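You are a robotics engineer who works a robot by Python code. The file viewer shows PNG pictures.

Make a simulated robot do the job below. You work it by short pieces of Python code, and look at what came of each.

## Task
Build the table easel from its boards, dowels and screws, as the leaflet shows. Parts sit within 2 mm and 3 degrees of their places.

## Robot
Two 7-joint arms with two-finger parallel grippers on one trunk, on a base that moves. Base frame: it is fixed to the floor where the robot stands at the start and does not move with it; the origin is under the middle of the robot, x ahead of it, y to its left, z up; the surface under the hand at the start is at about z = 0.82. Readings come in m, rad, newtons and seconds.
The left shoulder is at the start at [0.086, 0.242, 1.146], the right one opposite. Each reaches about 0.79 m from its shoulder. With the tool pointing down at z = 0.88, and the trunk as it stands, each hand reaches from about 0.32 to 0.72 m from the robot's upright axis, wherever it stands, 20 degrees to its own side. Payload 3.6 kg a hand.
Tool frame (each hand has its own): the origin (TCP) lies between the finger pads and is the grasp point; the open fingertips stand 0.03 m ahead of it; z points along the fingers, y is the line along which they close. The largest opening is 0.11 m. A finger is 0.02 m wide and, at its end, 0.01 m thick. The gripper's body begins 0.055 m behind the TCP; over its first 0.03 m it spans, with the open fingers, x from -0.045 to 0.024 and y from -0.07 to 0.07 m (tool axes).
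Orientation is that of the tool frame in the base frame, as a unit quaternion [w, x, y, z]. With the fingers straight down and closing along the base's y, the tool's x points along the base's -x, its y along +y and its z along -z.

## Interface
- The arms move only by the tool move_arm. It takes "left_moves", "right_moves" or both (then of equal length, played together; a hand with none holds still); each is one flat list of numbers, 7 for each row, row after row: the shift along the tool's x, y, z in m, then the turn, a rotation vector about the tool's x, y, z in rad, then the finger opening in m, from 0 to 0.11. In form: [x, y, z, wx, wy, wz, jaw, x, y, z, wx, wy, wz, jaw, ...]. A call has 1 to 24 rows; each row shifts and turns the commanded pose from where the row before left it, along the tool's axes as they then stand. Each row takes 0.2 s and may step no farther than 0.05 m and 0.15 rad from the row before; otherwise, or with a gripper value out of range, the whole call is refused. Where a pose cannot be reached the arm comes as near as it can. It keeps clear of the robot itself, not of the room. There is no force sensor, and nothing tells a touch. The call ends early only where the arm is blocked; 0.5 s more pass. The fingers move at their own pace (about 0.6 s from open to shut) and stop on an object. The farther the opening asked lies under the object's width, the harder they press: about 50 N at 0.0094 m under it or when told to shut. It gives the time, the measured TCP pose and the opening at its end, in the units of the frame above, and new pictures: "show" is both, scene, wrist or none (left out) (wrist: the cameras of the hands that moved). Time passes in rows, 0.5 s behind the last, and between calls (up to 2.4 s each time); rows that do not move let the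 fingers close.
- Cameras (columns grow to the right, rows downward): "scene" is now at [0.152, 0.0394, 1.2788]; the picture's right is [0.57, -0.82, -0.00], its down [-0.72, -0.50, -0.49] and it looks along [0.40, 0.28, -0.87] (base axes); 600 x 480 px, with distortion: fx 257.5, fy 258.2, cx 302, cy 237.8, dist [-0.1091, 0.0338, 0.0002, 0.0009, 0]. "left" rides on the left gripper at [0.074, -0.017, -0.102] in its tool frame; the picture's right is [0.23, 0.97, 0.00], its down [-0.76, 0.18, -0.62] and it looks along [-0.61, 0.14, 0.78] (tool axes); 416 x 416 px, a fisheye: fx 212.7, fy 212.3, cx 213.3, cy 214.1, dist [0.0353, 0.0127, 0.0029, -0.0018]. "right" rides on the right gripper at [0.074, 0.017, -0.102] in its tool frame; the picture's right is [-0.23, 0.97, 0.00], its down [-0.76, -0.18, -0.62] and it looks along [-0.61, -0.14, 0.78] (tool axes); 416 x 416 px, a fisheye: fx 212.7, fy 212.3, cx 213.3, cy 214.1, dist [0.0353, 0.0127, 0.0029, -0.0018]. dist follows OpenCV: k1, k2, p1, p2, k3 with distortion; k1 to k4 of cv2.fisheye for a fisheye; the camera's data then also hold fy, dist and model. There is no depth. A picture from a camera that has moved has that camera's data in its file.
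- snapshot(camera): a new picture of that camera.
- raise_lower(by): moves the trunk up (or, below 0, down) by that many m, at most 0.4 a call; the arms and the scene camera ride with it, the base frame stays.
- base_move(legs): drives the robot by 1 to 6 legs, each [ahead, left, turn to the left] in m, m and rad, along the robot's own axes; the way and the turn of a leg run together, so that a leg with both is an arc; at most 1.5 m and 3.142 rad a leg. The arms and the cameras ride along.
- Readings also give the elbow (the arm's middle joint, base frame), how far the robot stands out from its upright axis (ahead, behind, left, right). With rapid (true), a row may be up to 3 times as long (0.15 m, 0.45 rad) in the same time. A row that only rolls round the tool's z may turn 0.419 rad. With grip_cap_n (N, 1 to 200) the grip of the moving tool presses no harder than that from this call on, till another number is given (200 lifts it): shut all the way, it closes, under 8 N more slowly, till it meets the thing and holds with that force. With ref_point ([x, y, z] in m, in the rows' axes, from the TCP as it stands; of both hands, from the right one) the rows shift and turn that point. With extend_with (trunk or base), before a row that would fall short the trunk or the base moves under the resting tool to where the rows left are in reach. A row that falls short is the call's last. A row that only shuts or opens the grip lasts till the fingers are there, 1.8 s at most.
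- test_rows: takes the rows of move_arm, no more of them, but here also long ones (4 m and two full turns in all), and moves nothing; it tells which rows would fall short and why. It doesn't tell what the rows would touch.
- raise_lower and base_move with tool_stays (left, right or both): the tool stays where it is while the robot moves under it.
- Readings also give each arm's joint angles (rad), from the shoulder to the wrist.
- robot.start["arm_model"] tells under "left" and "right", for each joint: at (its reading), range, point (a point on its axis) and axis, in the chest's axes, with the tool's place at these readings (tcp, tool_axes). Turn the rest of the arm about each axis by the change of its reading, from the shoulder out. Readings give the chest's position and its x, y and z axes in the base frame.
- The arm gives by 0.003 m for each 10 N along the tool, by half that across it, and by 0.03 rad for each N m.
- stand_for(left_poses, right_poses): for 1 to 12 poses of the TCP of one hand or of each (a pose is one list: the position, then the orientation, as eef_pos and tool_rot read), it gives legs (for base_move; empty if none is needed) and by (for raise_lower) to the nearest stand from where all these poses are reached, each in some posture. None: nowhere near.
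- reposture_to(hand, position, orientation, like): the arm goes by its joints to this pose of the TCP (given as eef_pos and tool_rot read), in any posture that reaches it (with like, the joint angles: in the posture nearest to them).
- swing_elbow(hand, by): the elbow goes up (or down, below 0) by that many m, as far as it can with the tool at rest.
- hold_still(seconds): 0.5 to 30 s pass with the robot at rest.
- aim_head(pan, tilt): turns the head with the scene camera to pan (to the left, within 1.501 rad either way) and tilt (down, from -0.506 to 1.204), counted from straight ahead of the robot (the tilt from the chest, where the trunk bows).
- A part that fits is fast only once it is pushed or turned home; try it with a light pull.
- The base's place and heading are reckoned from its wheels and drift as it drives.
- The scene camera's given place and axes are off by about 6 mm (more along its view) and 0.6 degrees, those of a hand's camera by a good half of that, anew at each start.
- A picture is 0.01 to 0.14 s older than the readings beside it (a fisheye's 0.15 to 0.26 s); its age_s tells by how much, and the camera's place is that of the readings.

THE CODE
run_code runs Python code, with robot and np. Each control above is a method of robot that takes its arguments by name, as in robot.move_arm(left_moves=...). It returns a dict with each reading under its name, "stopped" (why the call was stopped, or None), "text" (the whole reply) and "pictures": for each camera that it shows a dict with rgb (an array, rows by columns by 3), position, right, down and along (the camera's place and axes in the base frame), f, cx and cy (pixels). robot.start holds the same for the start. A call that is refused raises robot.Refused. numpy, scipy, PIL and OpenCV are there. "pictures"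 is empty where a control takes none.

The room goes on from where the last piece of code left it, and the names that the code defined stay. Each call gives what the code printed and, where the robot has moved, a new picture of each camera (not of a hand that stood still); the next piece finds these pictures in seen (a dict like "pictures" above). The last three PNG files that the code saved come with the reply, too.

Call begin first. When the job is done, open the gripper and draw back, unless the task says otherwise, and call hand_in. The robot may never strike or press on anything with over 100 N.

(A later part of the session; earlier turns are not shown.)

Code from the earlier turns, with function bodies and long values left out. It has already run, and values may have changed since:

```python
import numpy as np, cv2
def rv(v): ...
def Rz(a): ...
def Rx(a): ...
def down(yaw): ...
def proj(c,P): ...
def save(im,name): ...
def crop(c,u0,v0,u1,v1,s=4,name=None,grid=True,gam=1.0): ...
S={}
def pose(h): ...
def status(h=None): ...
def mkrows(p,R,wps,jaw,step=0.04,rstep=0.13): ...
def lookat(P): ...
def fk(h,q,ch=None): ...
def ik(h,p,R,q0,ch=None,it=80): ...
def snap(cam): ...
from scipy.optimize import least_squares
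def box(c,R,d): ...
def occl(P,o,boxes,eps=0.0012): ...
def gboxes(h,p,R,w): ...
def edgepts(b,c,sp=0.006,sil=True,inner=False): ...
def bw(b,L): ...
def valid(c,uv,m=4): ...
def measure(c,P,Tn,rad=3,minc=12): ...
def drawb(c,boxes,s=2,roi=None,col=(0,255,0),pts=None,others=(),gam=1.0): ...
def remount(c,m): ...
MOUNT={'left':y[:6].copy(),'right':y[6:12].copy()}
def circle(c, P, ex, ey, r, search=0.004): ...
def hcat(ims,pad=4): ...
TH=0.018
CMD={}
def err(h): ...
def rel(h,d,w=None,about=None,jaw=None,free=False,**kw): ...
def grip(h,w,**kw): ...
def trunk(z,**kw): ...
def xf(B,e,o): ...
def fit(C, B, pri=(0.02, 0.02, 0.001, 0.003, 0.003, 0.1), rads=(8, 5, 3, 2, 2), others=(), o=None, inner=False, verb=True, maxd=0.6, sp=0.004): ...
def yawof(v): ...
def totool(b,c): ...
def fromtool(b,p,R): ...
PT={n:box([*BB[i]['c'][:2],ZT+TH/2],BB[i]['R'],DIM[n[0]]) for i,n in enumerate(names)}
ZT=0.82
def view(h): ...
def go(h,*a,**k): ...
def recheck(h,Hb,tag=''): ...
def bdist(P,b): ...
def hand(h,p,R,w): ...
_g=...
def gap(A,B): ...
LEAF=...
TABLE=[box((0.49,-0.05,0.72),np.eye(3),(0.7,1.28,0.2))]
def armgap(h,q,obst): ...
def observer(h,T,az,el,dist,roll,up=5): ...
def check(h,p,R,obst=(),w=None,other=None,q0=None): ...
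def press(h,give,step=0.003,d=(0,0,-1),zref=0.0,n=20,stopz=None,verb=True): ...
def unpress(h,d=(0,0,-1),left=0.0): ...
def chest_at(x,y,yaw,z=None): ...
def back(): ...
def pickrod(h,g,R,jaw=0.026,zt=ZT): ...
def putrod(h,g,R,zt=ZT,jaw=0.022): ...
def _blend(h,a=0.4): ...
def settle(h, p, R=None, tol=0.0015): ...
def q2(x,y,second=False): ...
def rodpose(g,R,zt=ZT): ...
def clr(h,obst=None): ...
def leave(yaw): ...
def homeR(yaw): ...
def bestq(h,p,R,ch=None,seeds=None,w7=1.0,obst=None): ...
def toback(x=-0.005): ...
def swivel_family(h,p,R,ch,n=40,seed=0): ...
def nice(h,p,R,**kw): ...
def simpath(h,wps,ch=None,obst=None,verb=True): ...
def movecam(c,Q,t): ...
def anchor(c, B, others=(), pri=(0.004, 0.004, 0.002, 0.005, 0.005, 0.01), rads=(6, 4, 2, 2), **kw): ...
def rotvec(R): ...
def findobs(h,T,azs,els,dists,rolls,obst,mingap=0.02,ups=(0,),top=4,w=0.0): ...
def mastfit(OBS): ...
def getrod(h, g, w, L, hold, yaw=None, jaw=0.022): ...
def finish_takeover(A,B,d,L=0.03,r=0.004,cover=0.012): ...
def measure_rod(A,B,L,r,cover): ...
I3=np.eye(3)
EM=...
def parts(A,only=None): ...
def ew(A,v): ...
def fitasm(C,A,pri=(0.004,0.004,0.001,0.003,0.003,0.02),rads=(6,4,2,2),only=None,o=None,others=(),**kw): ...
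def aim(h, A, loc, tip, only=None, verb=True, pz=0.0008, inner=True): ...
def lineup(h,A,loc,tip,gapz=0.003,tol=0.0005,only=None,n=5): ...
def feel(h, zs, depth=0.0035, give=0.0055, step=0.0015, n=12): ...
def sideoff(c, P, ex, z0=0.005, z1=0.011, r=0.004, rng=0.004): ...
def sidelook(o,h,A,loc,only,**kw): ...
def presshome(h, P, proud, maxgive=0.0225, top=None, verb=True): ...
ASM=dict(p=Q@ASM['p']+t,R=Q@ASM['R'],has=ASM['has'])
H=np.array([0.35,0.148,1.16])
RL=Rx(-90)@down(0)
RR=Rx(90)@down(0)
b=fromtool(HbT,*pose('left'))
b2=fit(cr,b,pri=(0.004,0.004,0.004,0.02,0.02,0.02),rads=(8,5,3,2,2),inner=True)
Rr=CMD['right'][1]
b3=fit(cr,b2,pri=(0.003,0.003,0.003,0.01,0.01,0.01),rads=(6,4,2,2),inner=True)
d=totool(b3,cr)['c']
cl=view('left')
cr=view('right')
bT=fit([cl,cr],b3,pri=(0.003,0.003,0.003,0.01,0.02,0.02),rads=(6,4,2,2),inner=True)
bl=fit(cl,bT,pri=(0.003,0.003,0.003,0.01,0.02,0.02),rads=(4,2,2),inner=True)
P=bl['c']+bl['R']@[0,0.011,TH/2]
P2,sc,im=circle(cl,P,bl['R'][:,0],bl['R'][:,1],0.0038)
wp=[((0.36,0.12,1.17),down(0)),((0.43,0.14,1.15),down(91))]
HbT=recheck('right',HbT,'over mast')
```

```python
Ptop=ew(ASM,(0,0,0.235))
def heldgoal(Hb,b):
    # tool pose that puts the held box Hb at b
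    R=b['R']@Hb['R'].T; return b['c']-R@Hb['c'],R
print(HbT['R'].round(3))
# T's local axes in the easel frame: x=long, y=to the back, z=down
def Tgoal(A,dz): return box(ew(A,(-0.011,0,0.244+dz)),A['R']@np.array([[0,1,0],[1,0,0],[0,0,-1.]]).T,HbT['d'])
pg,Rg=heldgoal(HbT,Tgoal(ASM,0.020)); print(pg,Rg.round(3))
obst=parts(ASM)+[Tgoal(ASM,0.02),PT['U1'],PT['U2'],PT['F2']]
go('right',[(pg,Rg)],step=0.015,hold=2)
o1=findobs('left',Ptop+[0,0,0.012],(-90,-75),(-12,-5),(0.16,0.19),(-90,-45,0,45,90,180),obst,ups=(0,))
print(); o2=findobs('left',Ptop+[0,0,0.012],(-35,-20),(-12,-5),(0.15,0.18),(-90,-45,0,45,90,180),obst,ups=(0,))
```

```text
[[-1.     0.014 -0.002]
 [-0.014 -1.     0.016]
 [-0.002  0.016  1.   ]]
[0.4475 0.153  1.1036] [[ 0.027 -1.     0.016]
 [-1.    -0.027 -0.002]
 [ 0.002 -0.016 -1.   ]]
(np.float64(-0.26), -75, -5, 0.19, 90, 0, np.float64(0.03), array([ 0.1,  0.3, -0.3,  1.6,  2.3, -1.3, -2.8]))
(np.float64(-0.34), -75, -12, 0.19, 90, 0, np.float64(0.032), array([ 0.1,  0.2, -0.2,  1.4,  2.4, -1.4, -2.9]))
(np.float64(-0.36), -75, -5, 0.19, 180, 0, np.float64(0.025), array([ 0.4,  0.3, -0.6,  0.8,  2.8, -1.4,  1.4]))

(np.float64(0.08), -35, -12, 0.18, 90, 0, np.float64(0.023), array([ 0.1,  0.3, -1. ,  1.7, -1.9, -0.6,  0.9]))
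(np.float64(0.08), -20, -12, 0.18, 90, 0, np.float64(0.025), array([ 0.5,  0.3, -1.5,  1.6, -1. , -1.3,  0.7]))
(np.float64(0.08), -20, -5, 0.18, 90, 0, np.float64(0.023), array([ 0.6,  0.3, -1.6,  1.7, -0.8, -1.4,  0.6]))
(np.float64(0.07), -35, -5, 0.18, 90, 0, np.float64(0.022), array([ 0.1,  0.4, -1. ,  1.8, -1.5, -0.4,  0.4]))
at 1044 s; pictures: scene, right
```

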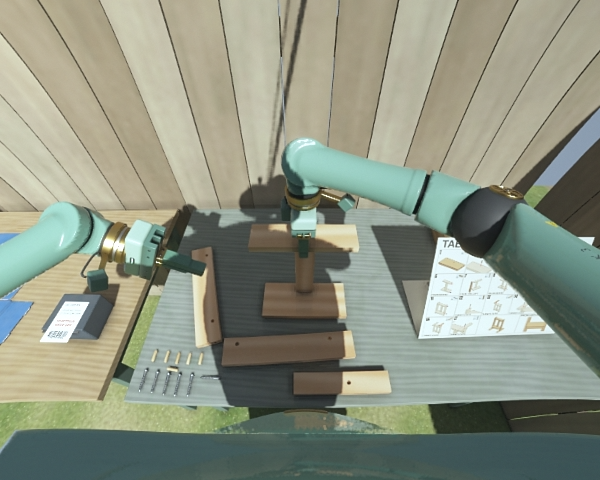

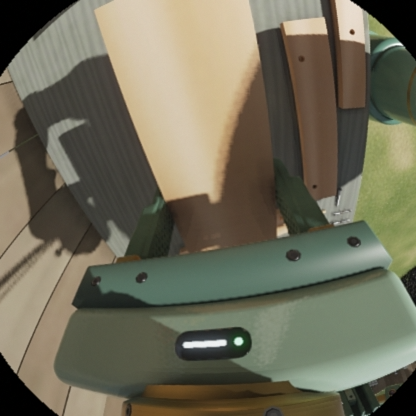

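```python
src='''
def jfit(C,G,pris,os_,cpri=(0.002,0.004),rads=(6,4,2,2),inner=True,sp=0.003,others=(),verb=True,wts=None):
    # G: groups of boxes, each moved rigidly about os_[i] with sigmas pris[i]; every view may be off by cpri
    ng=len(G); nc=len(C); pri=np.concatenate([np.array(p,float) for p in pris]+[np.r_[[cpri[0]*(2 if c['model']!='fisheye' else 1)]*3,[cpri[1]*(1.5 if c['model']!='fisheye' else 1)]*3] for c in C]); e=np.zeros(len(pri))
    cam=lambda k,e: remount(C[k],e[6*(ng+k):6*(ng+k)+6])
    for rad in rads:
        Gc=[xf(G[i],e[6*i:6*i+6],os_[i]) for i in range(ng)]; allb=sum(Gc,[])+list(others); obs=[]
        for k in range(nc):
            c=cam(k,e)
            for i in range(ng):
                Ps=[];Ts=[];P0=[]
                for b,b0 in zip(Gc[i],G[i]):
                    L,T=edgepts(b,c,sp if c['model']=='fisheye' else sp*1.7,inner=inner); Ps.append(bw(b,L)); Ts.append(T@b['R'].T); P0.append(bw(b0,L))
                P,T,P0=np.vstack(Ps),np.vstack(Ts),np.vstack(P0)
                m=~occl(P,c['position'],allb)&~occl(P,c['position'],c.get('G',[]),-0.003)&valid(c,proj(c,P))
                # leave out edges that lie against another part
                for b in allb:
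                    inside=np.abs(bdist(P,b))<0.0015
                    own=np.sort(np.abs(np.abs((P-b['c'])@b['R'])-b['d']/2),axis=1)[:,1]<1e-5
                    m&=~(inside&~own)
                if m.sum()<3: continue
                q,n,ok,g=measure(c,P[m],T[m],rad); obs.append((k,i,P0[m][ok],q[ok],n[ok]))
        fs=max(0.3,rad/5)
        def raws(e):
            cs=[cam(k,e) for k in range(nc)]; Qs=[rv(e[6*i+3:6*i+6]) for i in range(ng)]
            return [((proj(cs[k],os_[i]+(P-os_[i])@Qs[i].T+e[6*i:6*i+3])-q)*n).sum(1) for k,i,P,q,n in obs]
        def res(e):
            r=np.concatenate(raws(e)); return np.r_[np.sign(r)*np.sqrt(np.log1p((r/fs)**2))*0.5,e/pri]
        sol=least_squares(res,e,x_scale=np.tile(np.r_[[1e-3]*3,[5e-3]*3],ng+nc)); e=sol.x
    cov=np.linalg.inv(sol.jac.T@sol.jac)
    if verb: print('  jfit',' '.join('v%dg%d:%d/%.2f'%(o[0],o[1],len(r),np.median(np.abs(r)) if len(r) else 0) for o,r in zip(obs,raws(e))))
    return [xf(G[i],e[6*i:6*i+6],os_[i]) for i in range(ng)],[cam(k,e) for k in range(nc)],cov
def sview(P=None):
    c=lookat(P) if P is not None else snap('scene')
    if 'scene' in MOUNT: c=remount(c,MOUNT['scene'])
    c['G']=sum([hand(hh,*pose(hh),S[hh+'_width']) for hh in('left','right')],[]); return c
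def fullview(h):
    c=view(h); o='right' if h=='left' else 'left'; c['G']=gboxes(h,c['tp'],c['tR'],c['w'])+hand(o,*pose(o),S[o+'_width']); return c
def relfit(C,A,b,goal,P,bpri=(0.004,0.004,0.003,0.02,0.02,0.02),only=None,verb=True,**kw):
    # b: the held box; goal(A): where it should be. Gives the shift and the turn (about P) that take it there
    B=parts(A,only); G,C2,cov=jfit(C,[B,[b]],[(0.004,0.004,0.001,0.002,0.002,0.02),bpri],[P,P],verb=verb,**kw)
    Q=G[0][0]['R']@B[0]['R'].T; A2=dict(A,p=G[0][0]['c']+Q@(A['p']-B[0]['c']),R=Q@A['R']); b2=G[1][0]; g=goal(A2)
    W=g['R']@b2['R'].T; d=g['c']+W@(P-b2['c'])-P; D=np.c_[np.eye(6),-np.eye(6)]; sd=np.sqrt(np.diag(D@cov[:12,:12]@D.T))
    if verb: print('  to goal',(d*1e3).round(1),'turn',(rotvec(W)*1e3).round(1),'sd',(sd*1e3).round(1))
    return d,rotvec(W),A2,b2,C2
'''
open('helpers20.py','w').write(src); exec(src); print(MOUNT.keys())
o1=findobs('left',Ptop+[0,0,0.012],(-90,-80,-70),(-5,5,15),(0.19,0.22,0.25),(-90,-60),obst,ups=(0,-15,15),top=8)
```

```text
dict_keys(['left', 'right'])
(np.float64(0.13), -80, 15, 0.19, -90, -15, np.float64(0.04), array([ 0.7,  0.4, -0.6,  1.1,  2.2, -1. ,  0.3]))
(0.13, -80, 15, 0.19, -60, -15, np.float64(0.041), array([ 0.6,  0.4, -0.5,  1.1,  2.2, -1.1, -0.1]))
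(np.float64(0.1), -90, 15, 0.19, -60, -15, np.float64(0.044), array([ 0.9,  0.2, -0.5,  0.7,  2.4, -1.4, -0.2]))
(np.float64(0.09), -70, 15, 0.19, -60, -15, np.float64(0.032), array([ 0.5,  0.4, -0.5,  1.4,  2. , -0.8, -0. ]))
(np.float64(0.07), -80, 15, 0.19, -60, 0, np.float64(0.028), array([ 0.8,  0.3, -0.6,  1. ,  2.3, -1.4, -0. ]))
(np.float64(0.05), -70, 5, 0.19, -90, -15, np.float64(0.024), array([ 0.4,  0.4, -0.4,  1.2,  2.3, -0.8,  0.1]))
(np.float64(0.05), -70, 5, 0.19, -60, -15, np.float64(0.023), array([ 0.4,  0.3, -0.3,  1.3,  2.3, -0.9, -0.3]))
(np.float64(0.05), -70, 15, 0.19, -90, -15, np.float64(0.023), array([ 0.5,  0.5, -0.6,  1.4,  2. , -0.7,  0.5]))
at 1044 s; pictures: none, as the robot has not moved
```

```python
src=src.replace("(2 if c['model']!='fisheye' else 1)","(3 if c['model']!='fisheye' else 1)").replace("(1.5 if c['model']!='fisheye' else 1)","(2.5 if c['model']!='fisheye' else 1)"); open('helpers20.py','w').write(src); exec(src)
p,R=observer('left',Ptop+[0,0,0.005],-80,10,0.20,-90,-15); check('left',p,R,obst,w=0)
go('left',[(p+[0,0.08,0.0],R),(p,R)],step=0.03,hold=3)
cl=fullview('left'); cs=sview(Ptop-[0,0,0.1])
bT=fromtool(HbT,*pose('right'))
d,w,A2,bT2,C2=relfit([cl,cs],ASM,bT,lambda A:Tgoal(A,0.020),Ptop+[0,0,0.02],rads=(10,6,4,2,2))
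save(drawb(C2[0],parts(A2)+[bT2],3),'a.png'); save(drawb(C2[1],parts(A2)+[bT2],5,(220,150,390,330)),'b.png')
```

```text
left q [ 0.64  0.36 -0.52  0.95  2.35 -1.12  0.19] err 0.0001 other hand 0.099 table 0.204 leaflet 0.424 arm 0.575 parts 0.043 arm 0.135
  jfit v0g0:182/0.13 v0g1:97/0.10 v1g0:204/0.06 v1g1:129/0.08
  to goal [-1.6 -2.8 -0.2] turn [ 4.6 18.1  2.4] sd [0.6 0.6 0.9 3.3 3.8 5.4]
at 1048 s; pictures: scene, left, a.png, b.png
```

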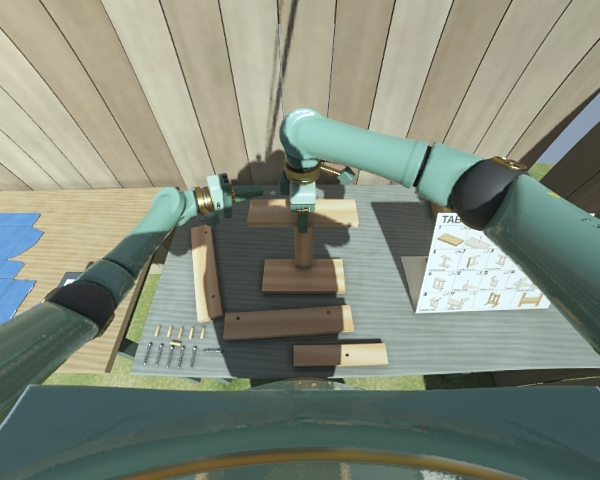

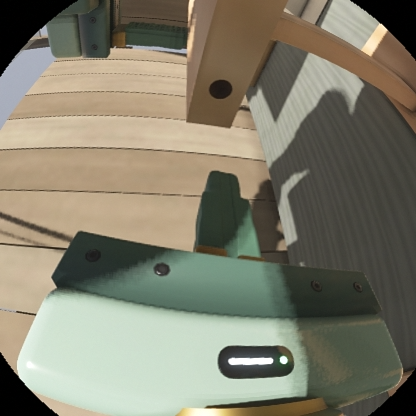

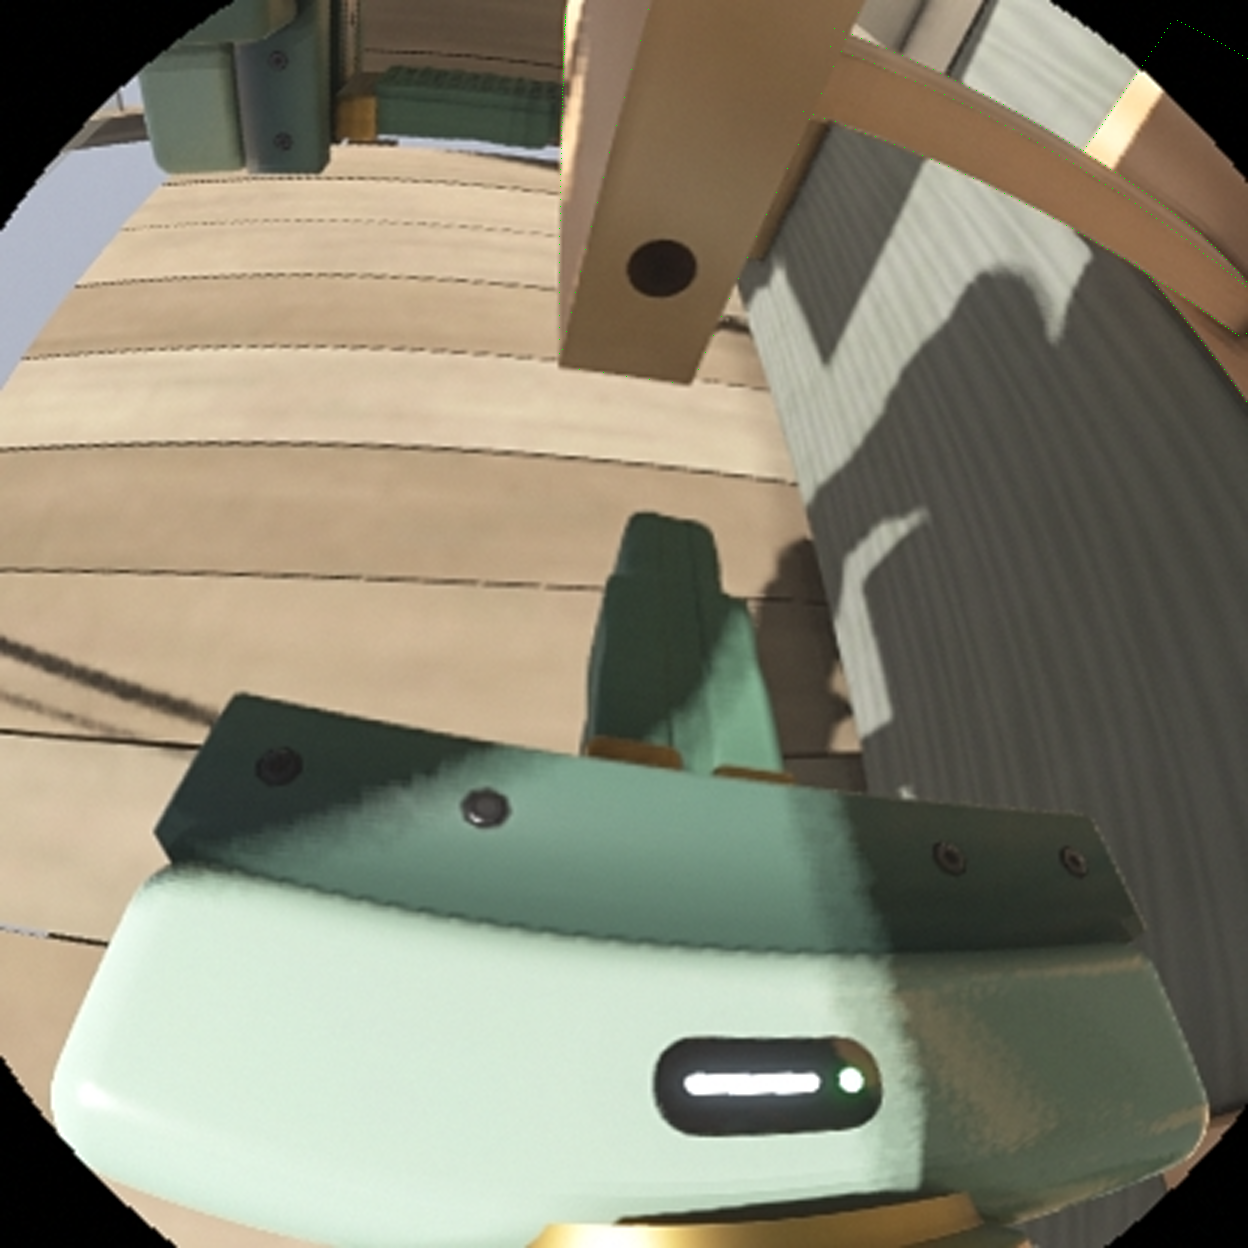

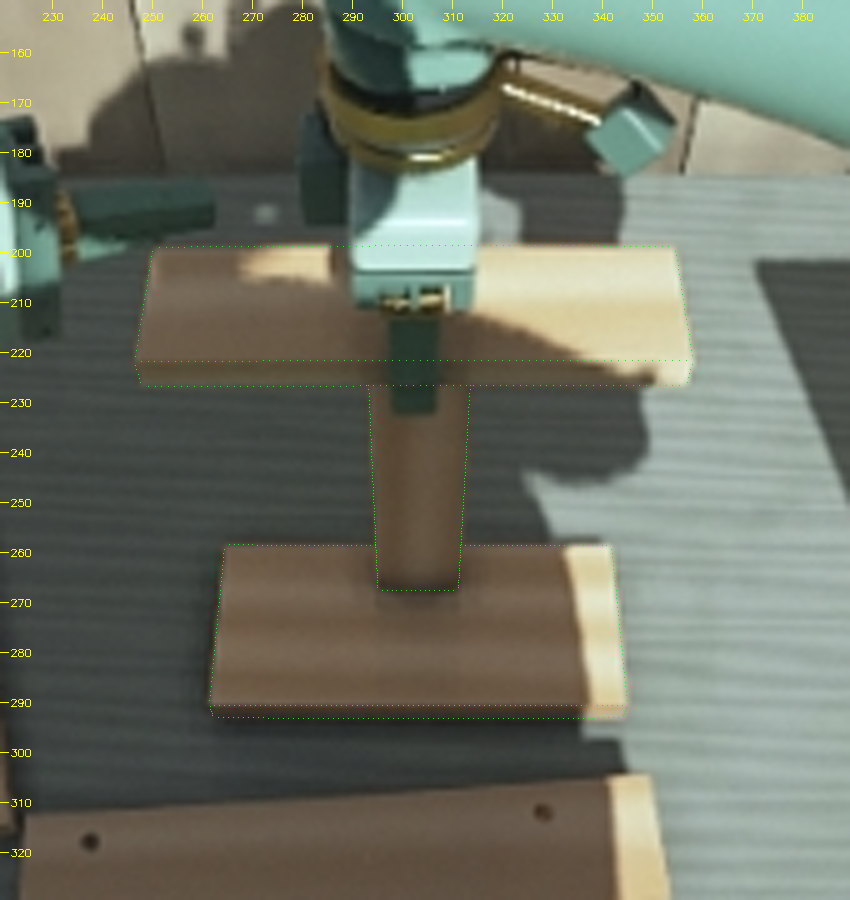

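```python
rel('right',d+[0,0,-0.004],w=w*[1,0.9,0],about=Ptop+[0,0,0.02],hold=2); ASM=dict(ASM,p=np.r_[A2['p'][:2],0.829],R=Rz(yawof(A2['R'][:,0]))); Ptop=ew(ASM,(0,0,0.235)); print(ASM)
obst=parts(ASM)+[Tgoal(ASM,0.02),Tgoal(ASM,0.0),PT['U1'],PT['U2'],PT['F2']]
o1=findobs('left',Ptop+[0,0,0.005],(-75,-65,-55),(-8,),(0.20,0.23,0.26),(-120,-90,-60),obst,ups=(0,10),top=8,mingap=0.015)
```

```text
{'p': array([0.4569, 0.148 , 0.829 ]), 'R': array([[ 0.9999, -0.0137,  0.    ],
       [ 0.0137,  0.9999,  0.    ],
       [ 0.    ,  0.    ,  1.    ]]), 'has': ['L', 'M']}
(np.float64(-0.25), -55, -8, 0.2, -120, 0, np.float64(0.04), array([ 0.3,  0.2, -0.4,  1. ,  2.7, -1.1,  0.2]))
(np.float64(-0.33), -55, -8, 0.26, -60, 0, np.float64(0.019), array([ 0.1,  0.4, -0.2,  1.4,  2.5, -1.1, -0.5]))
(np.float64(-0.36), -55, -8, 0.23, -90, 0, np.float64(0.016), array([ 0.2,  0.3, -0.3,  1.2,  2.6, -1.1, -0.2]))
(np.float64(-0.37), -55, -8, 0.23, -120, 0, np.float64(0.044), array([ 0.2,  0.3, -0.4,  1. ,  2.7, -1.1,  0.2]))
(np.float64(-0.42), -55, -8, 0.2, -120, 10, np.float64(0.028), array([ 0.4,  0.2, -0.4,  0.8,  2.8, -1.3,  0.2]))
(np.float64(-0.44), -65, -8, 0.26, -60, 0, np.float64(0.022), array([ 0.3,  0.4, -0.2,  1.1,  2.6, -1.4, -0.4]))
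(np.float64(-0.44), -55, -8, 0.26, -90, 0, np.float64(0.027), array([ 0.2,  0.3, -0.3,  1.2,  2.7, -1.1, -0.2]))
(np.float64(-0.47), -65, -8, 0.23, -90, 0, np.float64(0.016), array([ 0.5,  0.3, -0.4,  0.8,  2.7, -1.4, -0.1]))
at 1049 s; pictures: scene, right
```

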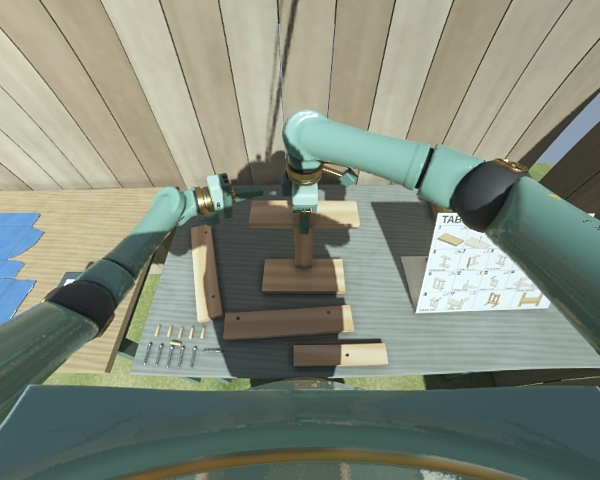

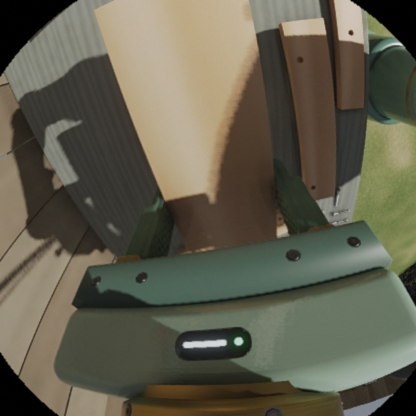

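```python
src='''
def pathgap(h,wps,obst,w=None,held=None,verb=True):
    p,R=CMD[h]; rows,_=mkrows(p,R,wps,0,0.02,0.1); o='right' if h=='left' else 'left'; Ho=hand(o,*CMD[o],S[o+'_width']); q=np.array(S[h+'_joint angles']); G=[];worst=0
    for r in rows:
        p=p+R@np.array(r[:3]); R=R@rv(r[3:6]); Hd=hand(h,p,R,S[h+'_width'] if w is None else w)+([fromtool(b,p,R) for b in held] if held else []); q,e=ik(h,p,R,q,it=20); worst=max(worst,e)
        G.append((gap(Hd,list(obst)+LEAF),gap(Hd,Ho),min(bw(b,_g)[:,2].min() for b in Hd)-ZT,armgap(h,q,list(obst)+LEAF+TABLE+Ho)))
    G=np.array(G)
    if verb: print('  path: parts %.3f other hand %.3f table %.3f arm %.3f'%tuple(G.min(0)),'ik %.4f'%worst,q.round(2))
    return G.min()
def safego(h,wps,obst,ming=0.008,w=None,held=None,**kw):
    if pathgap(h,wps,obst,w,held)<ming: raise RuntimeError('too near')
    return go(h,wps,**kw)
'''
open('helpers21.py','w').write(src); exec(src)
p,R=observer('left',Ptop+[0,0,0.005],-62,-8,0.245,-70,0); p0,R0=CMD['left']
safego('left',[(p0+[-0.02,0.07,0],R0),(p-R[:,2]*0.04,R),(p,R)],obst,step=0.03,hold=3)
cl=fullview('left'); cs=sview()
bT=fromtool(HbT,*pose('right'))
d,w,A2,bT2,C2=relfit([cl,cs],ASM,bT,lambda A:Tgoal(A,0.016),Ptop+[0,0,0.016],rads=(8,5,3,2,2))
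save(drawb(C2[0],parts(A2)+[bT2],3),'a.png')
u,v=proj(cl,Ptop)[0].astype(int); save(crop(cl,max(u-40,0),max(v-40,0),u+40,v+40,10,grid=False),'b.png')
```

```text
path: parts 0.008 other hand 0.112 table 0.144 arm 0.143 ik 0.0000 [ 0.31  0.33 -0.26  1.11  2.61 -1.27 -0.34]
  jfit v0g0:229/0.24 v0g1:233/0.09 v1g0:212/0.07 v1g1:118/0.14
  to goal [ 0.3 -0.2 -0.1] turn [-2.6 11.4  7.2] sd [0.4 0.6 0.2 2.4 2.9 3.3]
at 1051 s; pictures: scene, left, a.png, b.png
```

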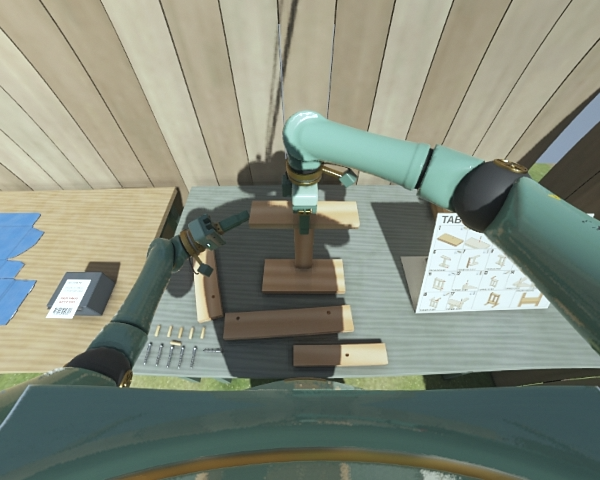

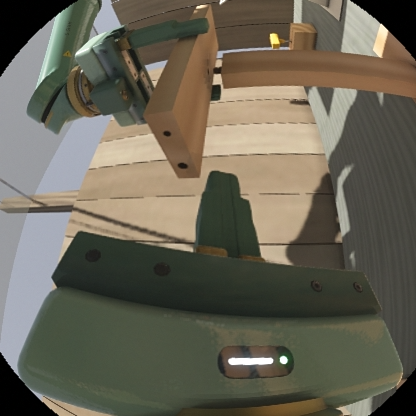

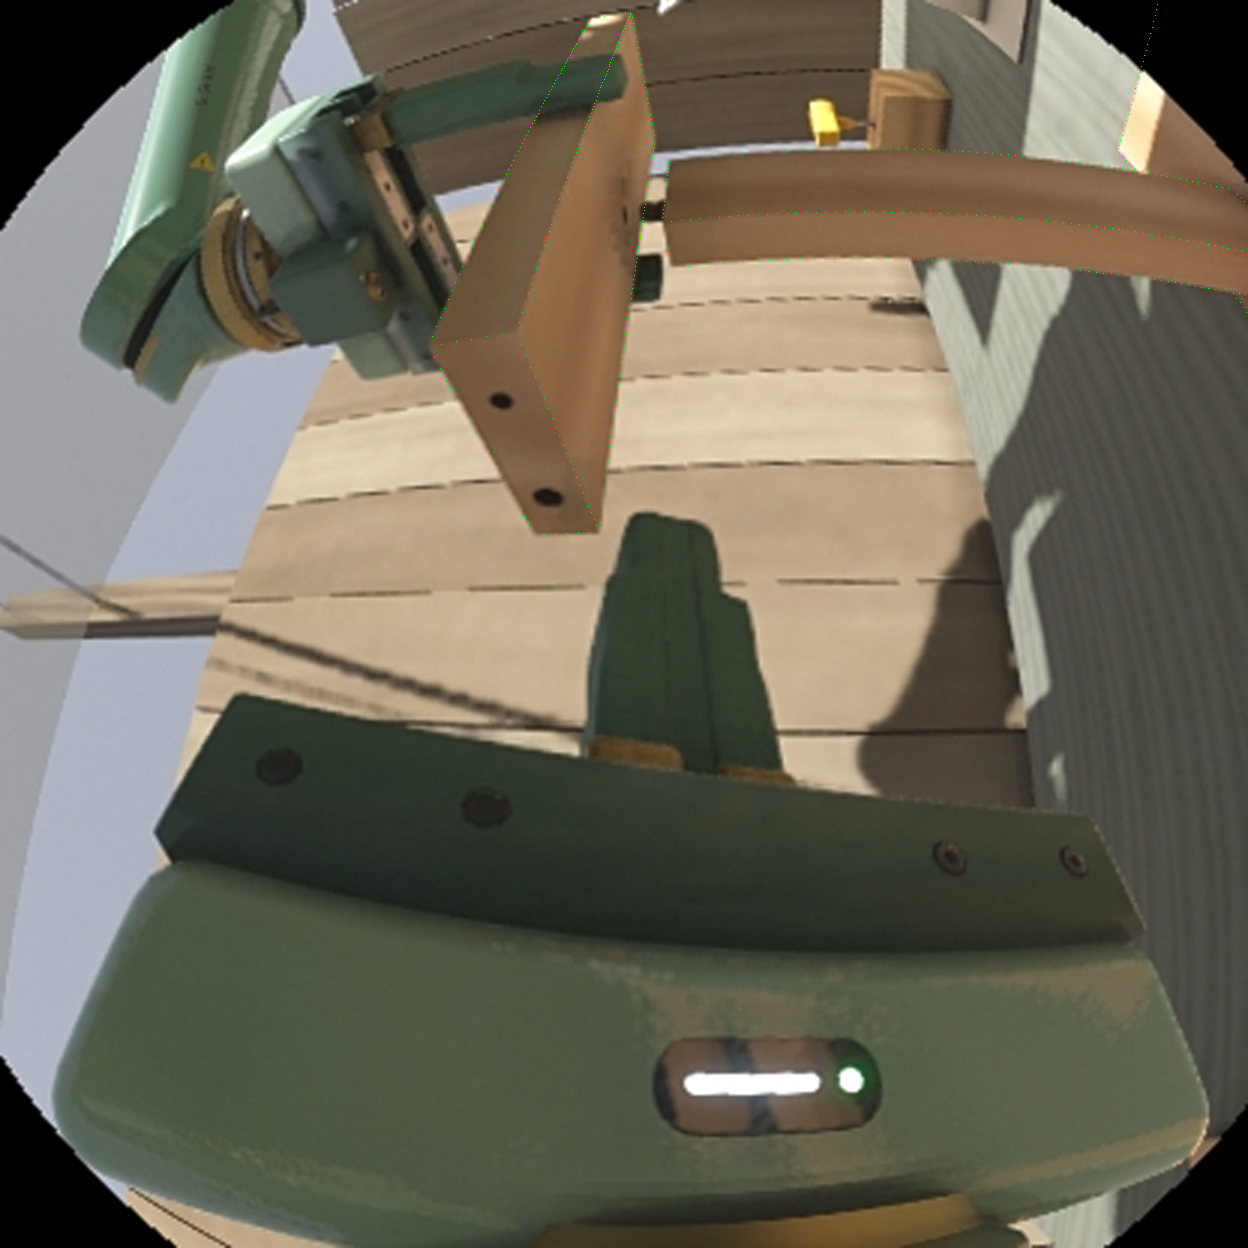

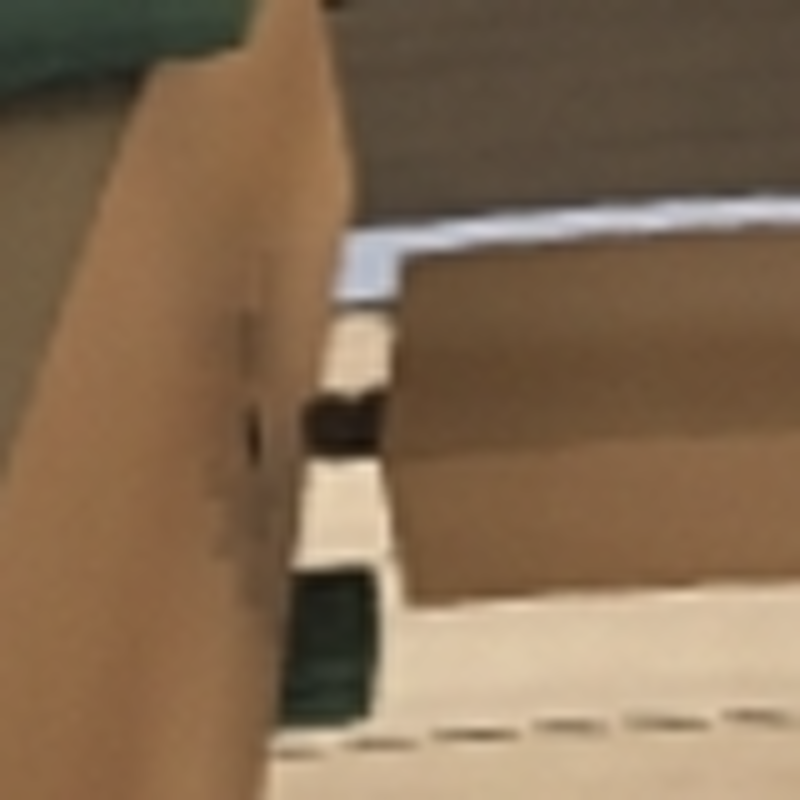

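```python
G,C3,cov=jfit([cl,cs],[parts(A2,['L']),parts(A2,['M']),[bT2]],[(0.002,0.002,0.0005,0.002,0.002,0.02),(0.002,0.002,0.001,0.01,0.01,0.03),(0.002,0.002,0.002,0.02,0.02,0.02)],[A2['p'],ew(A2,(0,0,0.122)),Ptop],rads=(3,2,2))
print('L',G[0][0]['c'],rotvec(G[0][0]['R'])); print('M',G[1][0]['c'],rotvec(G[1][0]['R'])); print('T',G[2][0]['c'],rotvec(G[2][0]['R']@np.array([[0,1,0],[1,0,0],[0,0,-1.]]))); print(np.sqrt(np.diag(cov))[:18]*1e3)
rel('right',d+[0,0,-0.003],w=w*[0.7,0.7,0.7],about=Ptop+[0,0,0.016],hold=3)
cl=fullview('left'); cs=sview(); bT=fromtool(HbT,*pose('right'))
d,w,A2,bT2,C2=relfit([cl,cs],ASM,bT,lambda A:Tgoal(A,0.013),Ptop+[0,0,0.013],rads=(6,4,2,2))
u,v=proj(cl,Ptop)[0].astype(int); save(crop(cl,max(u-40,0),max(v-40,0),u+40,v+40,10,grid=False),'b.png')
```

```text
jfit v0g0:16/0.07 v0g1:213/0.18 v0g2:232/0.09 v1g0:143/0.04 v1g1:66/0.19 v1g2:118/0.13
L [0.4255 0.1475 0.8295] [0.0006 0.0013 0.01  ]
M [0.4572 0.1476 0.952 ] [-0.0024  0.0016  0.0184]
T [0.446  0.1479 1.0899] [ 0.0042 -0.0084  0.0062]
[1.2045 1.2252 0.4715 1.9652 1.9705 5.6504 1.0465 1.0534 0.6707 5.5549 4.2896 5.2975 1.0473 1.075  0.6673 3.0506 3.776  3.8052]
  jfit v0g0:219/0.22 v0g1:231/0.09 v1g0:210/0.06 v1g1:122/0.10
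  to goal [ 0.1 -0.2  0.5] turn [-2.3 -2.  -0.5] sd [0.4 0.6 0.2 2.4 2.9 3.4]
at 1052 s; pictures: scene, right, b.png
```

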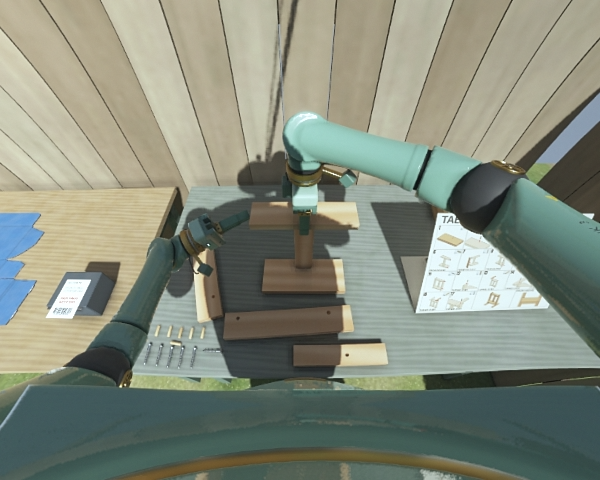

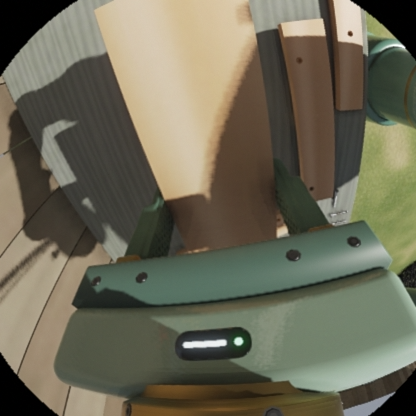

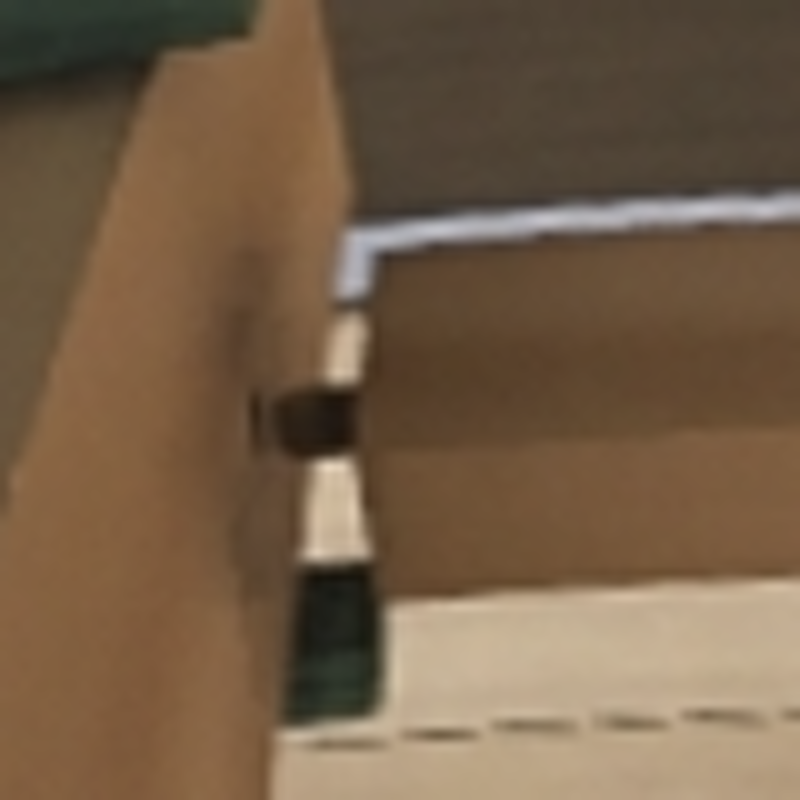

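```python
z0=pose('right')[0][2]; zs=z0-0.0022; zhome=z0-0.0125
ok=feel('right',zs,depth=0.004,give=0.0065)
print(ok, err('right')[0]*1e3)
if ok:
    press('right',0.0135,step=0.002,zref=zhome)
    cl=fullview('left'); cs=sview(); bT=fromtool(HbT,*pose('right'))
    d,w,A2,bT2,C2=relfit([cl,cs],ASM,bT,lambda A:Tgoal(A,0.0),Ptop,rads=(6,4,2,2))
    u,v=proj(cl,Ptop)[0].astype(int); save(crop(cl,max(u-40,0),max(v-40,0),u+40,v+40,10,grid=False),'b.png')
    recheck('right',HbT)
```

```text
depth/give 0.6/-1.1 2.2/-1.2 2.7/-0.2 3.8/0.2 5.4/0.1
True [ 0.6488 -0.2579  0.0618]
  (z,give) 5.1/2.3 3.6/2.8 2.5/3.7 1.3/4.5 1.0/6.2 0.5/7.7 0.0/9.2 0.0/11.2 0.0/13.2 lat [0.2 0.9]
  jfit v0g0:204/0.16 v0g1:194/0.10 v1g0:219/0.14 v1g1:128/0.11
  to goal [ 0.2 -0.3 -2. ] turn [-0.5  5.1 -1.3] sd [0.5 0.6 0.8 2.8 3.  3.5]
 in hand  0.0677 [ 5.1 -0.1 10.8] turned [-0. -0. -1.]
at 1060 s; pictures: scene, right, b.png
```

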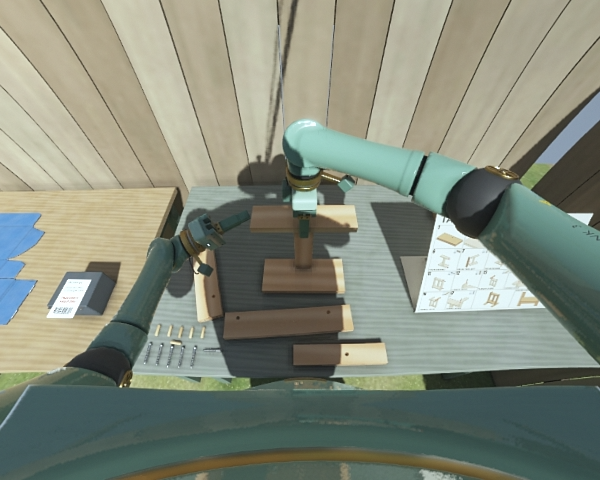

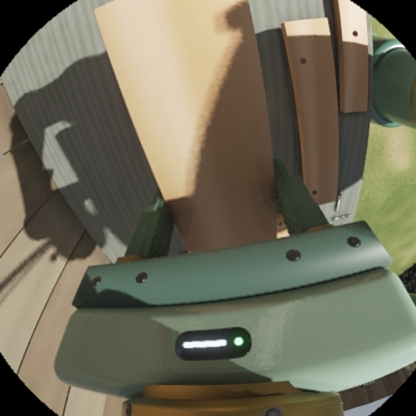

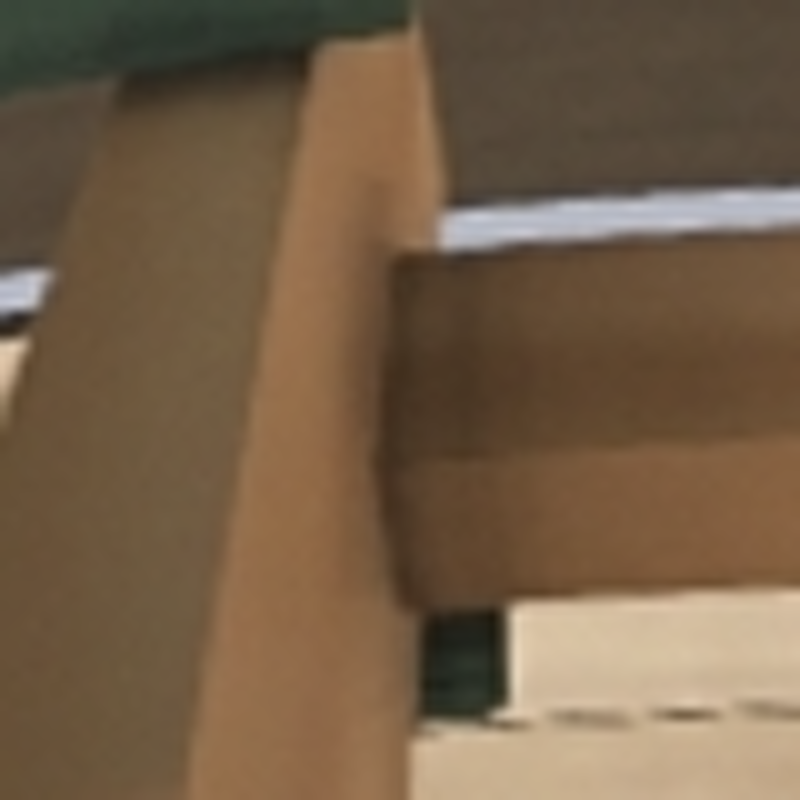

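```python
unpress('right'); grip('right',0.10); rel('right',(0,0,0.06),step=0.02,free=True)
ASM['has']=['L','M','T']
go('right',[((0.36,-0.05,1.20),down(20),0.022)],step=0.03)
cl=fullview('left'); cs=sview()
G,C3,cov=jfit([cl,cs],[parts(ASM,['L']),parts(ASM,['M']),parts(ASM,['T'])],[(0.002,0.002,0.0003,0.001,0.001,0.02),(0.002,0.002,0.0003,0.01,0.01,0.03),(0.002,0.002,0.002,0.02,0.02,0.02)],[ASM['p'],ew(ASM,(0,0,0.122)),Ptop],rads=(4,3,2,2))
for n,g in zip('LMT',G): print(n,g[0]['c'],rotvec(g[0]['R']))
# end holes of the rail
b=G[2][0]
for x,r in((0.017,0.004),(-0.017,0.0025)):
    P=b['c']+b['R']@[x,0.122,0]; P2,sc,im=circle(C3[0],P,b['R'][:,0],b['R'][:,2],r,0.002); print('rail end hole',((P2-b['c'])@b['R']*1e3).round(1),sc)
ch=chest_at(*S['robot x, y, heading'][:2],np.degrees(S['robot x, y, heading'][2]),1.30)
for tilt in(0,12):
  for camup in(1,-1):
    R0=Rx(-90+tilt)@down(90*camup); Pg=ew(ASM,(0,0,0.112))
    print(tilt,camup,bestq('left',Pg,R0,ch),bestq('left',Pg+[0,0,0.06],Rx(90)@R0,ch))
```

```text
jfit v0g0:16/0.16 v0g1:205/0.19 v0g2:266/0.06 v1g0:158/0.07 v1g1:56/0.25 v1g2:160/0.05
L [0.425  0.1481 0.8289] [ 0.0001 -0.      0.0096]
M [0.4572 0.148  0.9511] [-0.0015  0.003   0.0168]
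T [0.4465 0.1475 1.0735] [0.0007 0.0025 0.0124]
rail end hole [ 17.6 122.    0.1] 0.6097819805145264
rail end hole [-16.8 122.    0.1] 0.7794634103775024
0 1 [ 1.0435  0.13   -1.9967  0.4988 -2.2708 -1.4907  1.2454] [ 1.7265 -0.0588 -2.2387  1.1122  2.3817 -1.2347  2.898 ]
0 -1 [ 0.9922  0.1495 -1.7677  0.5053 -0.2227  1.4628  0.4488] [ 1.3177  0.0653 -1.4841  1.1125  1.8675 -1.825   0.0353]
12 1 [ 1.0028  0.2954 -1.5784  0.8226 -0.5133  1.1079 -2.3485] [ 1.2275 -0.086  -1.3135  0.9573  1.7616 -2.1911 -2.972 ]
12 -1 [ 0.9979  0.2956 -1.5651  0.8232 -0.5289  1.1089  0.7994] [ 1.3299 -0.0712 -1.5151  0.9547  1.8845 -2.0368  0.1298]
at 1065 s; pictures: scene, right
```

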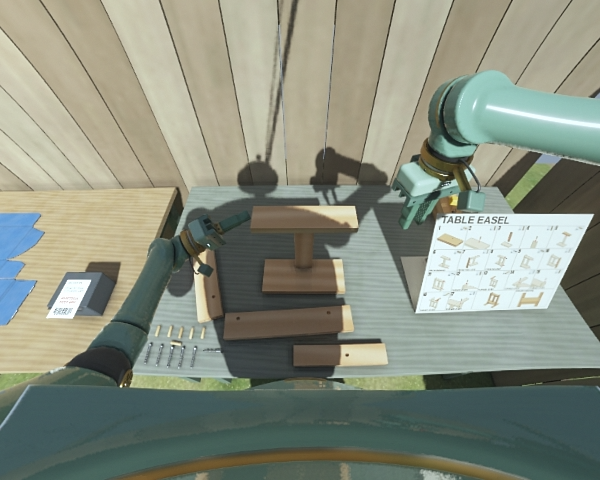

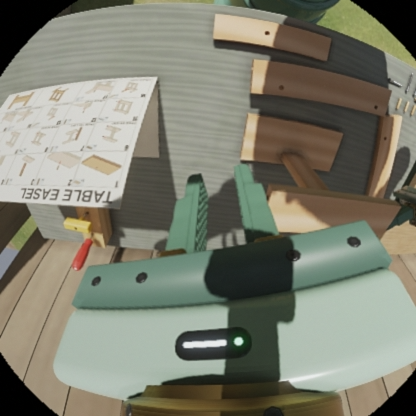

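```python
ASM=dict(p=np.array([0.4570,0.1479,0.829]),R=Rz(np.degrees(0.012)),has=['L','M','T'])
EM['L']=box((-0.0315,0,0),I3,(0.109,0.244,TH)); EM['T']=box((-0.0108,0,0.2442),I3,(0.0678,0.244,TH))
loose=lambda *ns:[PT[n] for n in (ns or ('U1','U2','F1','F2'))]
go('right',[((0.33,-0.12,1.33),down(0))],step=0.03)
p0,R0=CMD['left']; go('left',[(p0+[-0.03,0.08,0.13],R0,0.05)],step=0.03)
trunk(1.25); status()
R0=ASM['R']@Rx(-78)@down(-90); Pg=ew(ASM,(0,0,0.105))
wp=[(Pg-R0[:,2]*0.19,R0),(Pg-R0[:,2]*0.06,R0)]
pathgap('left',wp,parts(ASM)+loose()); pathgap('left',wp+[(Pg,R0)],parts(ASM,['L','T'])+loose())
simpath('left',wp+[(Pg,R0),(Pg+[0,0,0.07],Rx(45)@R0),(Pg+[0,0,0.01],Rx(90)@R0)])
```

```text
left p [0.4253 0.3903 1.0366] x [-0.808 -0.485 -0.335] z [ 0.467 -0.873  0.139] w 0.0501 q [ 0.14  0.56  0.03  1.71  2.53 -1.2   0.1 ] elb [0.0517 0.5522 0.9856]
right p [ 0.3314 -0.1207  1.1776] x [-1.    -0.002  0.002] z [-0.002  0.    -1.   ] w 0.022 q [ 2.2   1.08 -1.76  2.14  2.62 -2.06  1.76] elb [ 0.169  -0.3583  1.3312]
t 1070.9 base [-0.0429  0.143   0.0098] chest [-0.0073  0.1449  1.2484] stopped None
  path: parts 0.016 other hand 0.348 table 0.034 arm 0.071 ik 0.0000 [ 0.54  0.13 -0.19  1.28  2.09 -1.75 -0.88]
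  path: parts 0.011 other hand 0.312 table 0.022 arm 0.052 ik 0.0000 [ 0.55  0.01 -0.22  1.22  1.95 -1.66 -0.94]
  sim end [ 1.15 -0.07 -1.13  1.13  1.7  -2.43  0.35] worst 0.0000
at 1071 s; pictures: scene, right, left
```

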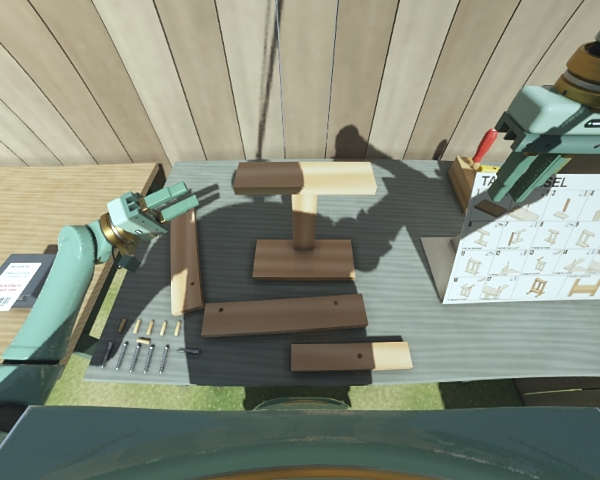

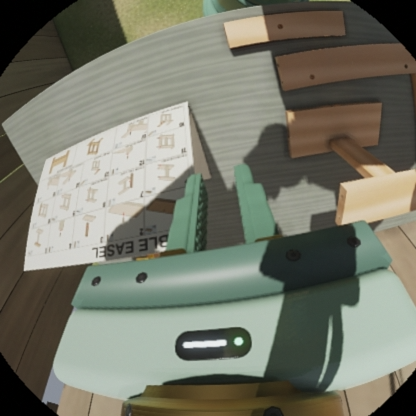

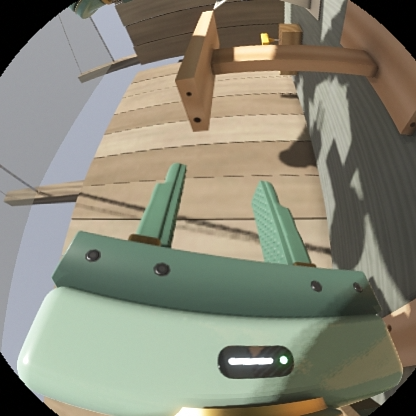

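```python
Pg=ew(ASM,(0,0,0.110)); R0=ASM['R']@Rx(-78)@down(-90)
go('left',[(Pg-R0[:,2]*0.19,R0),(Pg-R0[:,2]*0.07,R0)],step=0.025,hold=2)
c=fullview('left'); A2=fitasm([c],ASM,pri=(0.003,0.003,0.002,0.004,0.004,0.01),inner=True,o=Pg); Pg2=ew(A2,(0,0,0.110)); print((Pg2-Pg)*1e3)
save(drawb(c,parts(A2),2),'a.png'); status('left')
Rf=Rx(90)@R0; Af=dict(ASM,R=Rx(90)@ASM['R']); Af['p']=np.array([Pg[0],Pg[1],ZT+0.122])-Af['R']@[0,0,0.110]
for z in(1.25,1.32,1.38):
    ch=chest_at(*S['robot x, y, heading'][:2],np.degrees(S['robot x, y, heading'][2]),z)
    q=simpath('left',[(Pg,R0),(Pg+[0,0,0.07],Rx(45)@R0),(Pg+[0,0,0.01],Rf)],ch); pts=fk('left',q,ch)[2]; P=np.vstack([np.linspace(pts[i],pts[i+1],12) for i in (2,3,4)]); print(z,pts[3],pts[5],min(bdist(P,b).min() for b in parts(Af))-0.05)
```

```text
fit n 209/235 med 0.16 in 0.80 e [ 0.3  1.6  0.7  1.3 -0.4 -1. ] sd [0.1 0.8 0.1 1.9 1.2 2.2]
[0.287  1.6165 0.7158]
left p [0.4584 0.2164 0.954 ] x [-0.     0.208 -0.978] z [ 0.009 -0.978 -0.208] w 0.0501 q [ 0.54  0.17 -0.2   1.31  2.12 -1.76 -0.86] elb [0.1667 0.4331 0.9813]
t 1075.2 base [-0.0429  0.143   0.0098] chest [-0.0068  0.1441  1.2493] stopped None
  sim end [ 1.16 -0.06 -1.15  1.14  1.73 -2.43  0.36] worst 0.0000
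1.25 [0.2869 0.3428 1.1089] [0.4547 0.1084 1.1348] -0.004669177337659668
  sim end [ 0.98 -0.15 -0.99  0.99  1.3  -2.26  0.1 ] worst 0.0000
1.32 [0.2561 0.3189 1.1367] [0.4547 0.1084 1.1348] 0.014900235643837273
  sim end [ 0.92 -0.22 -0.93  0.77  1.01 -1.98 -0.14] worst 0.0003
1.38 [0.2408 0.2964 1.1866] [0.4546 0.1084 1.1348] 0.04599651881164245
at 1075 s; pictures: scene, left, a.png
```

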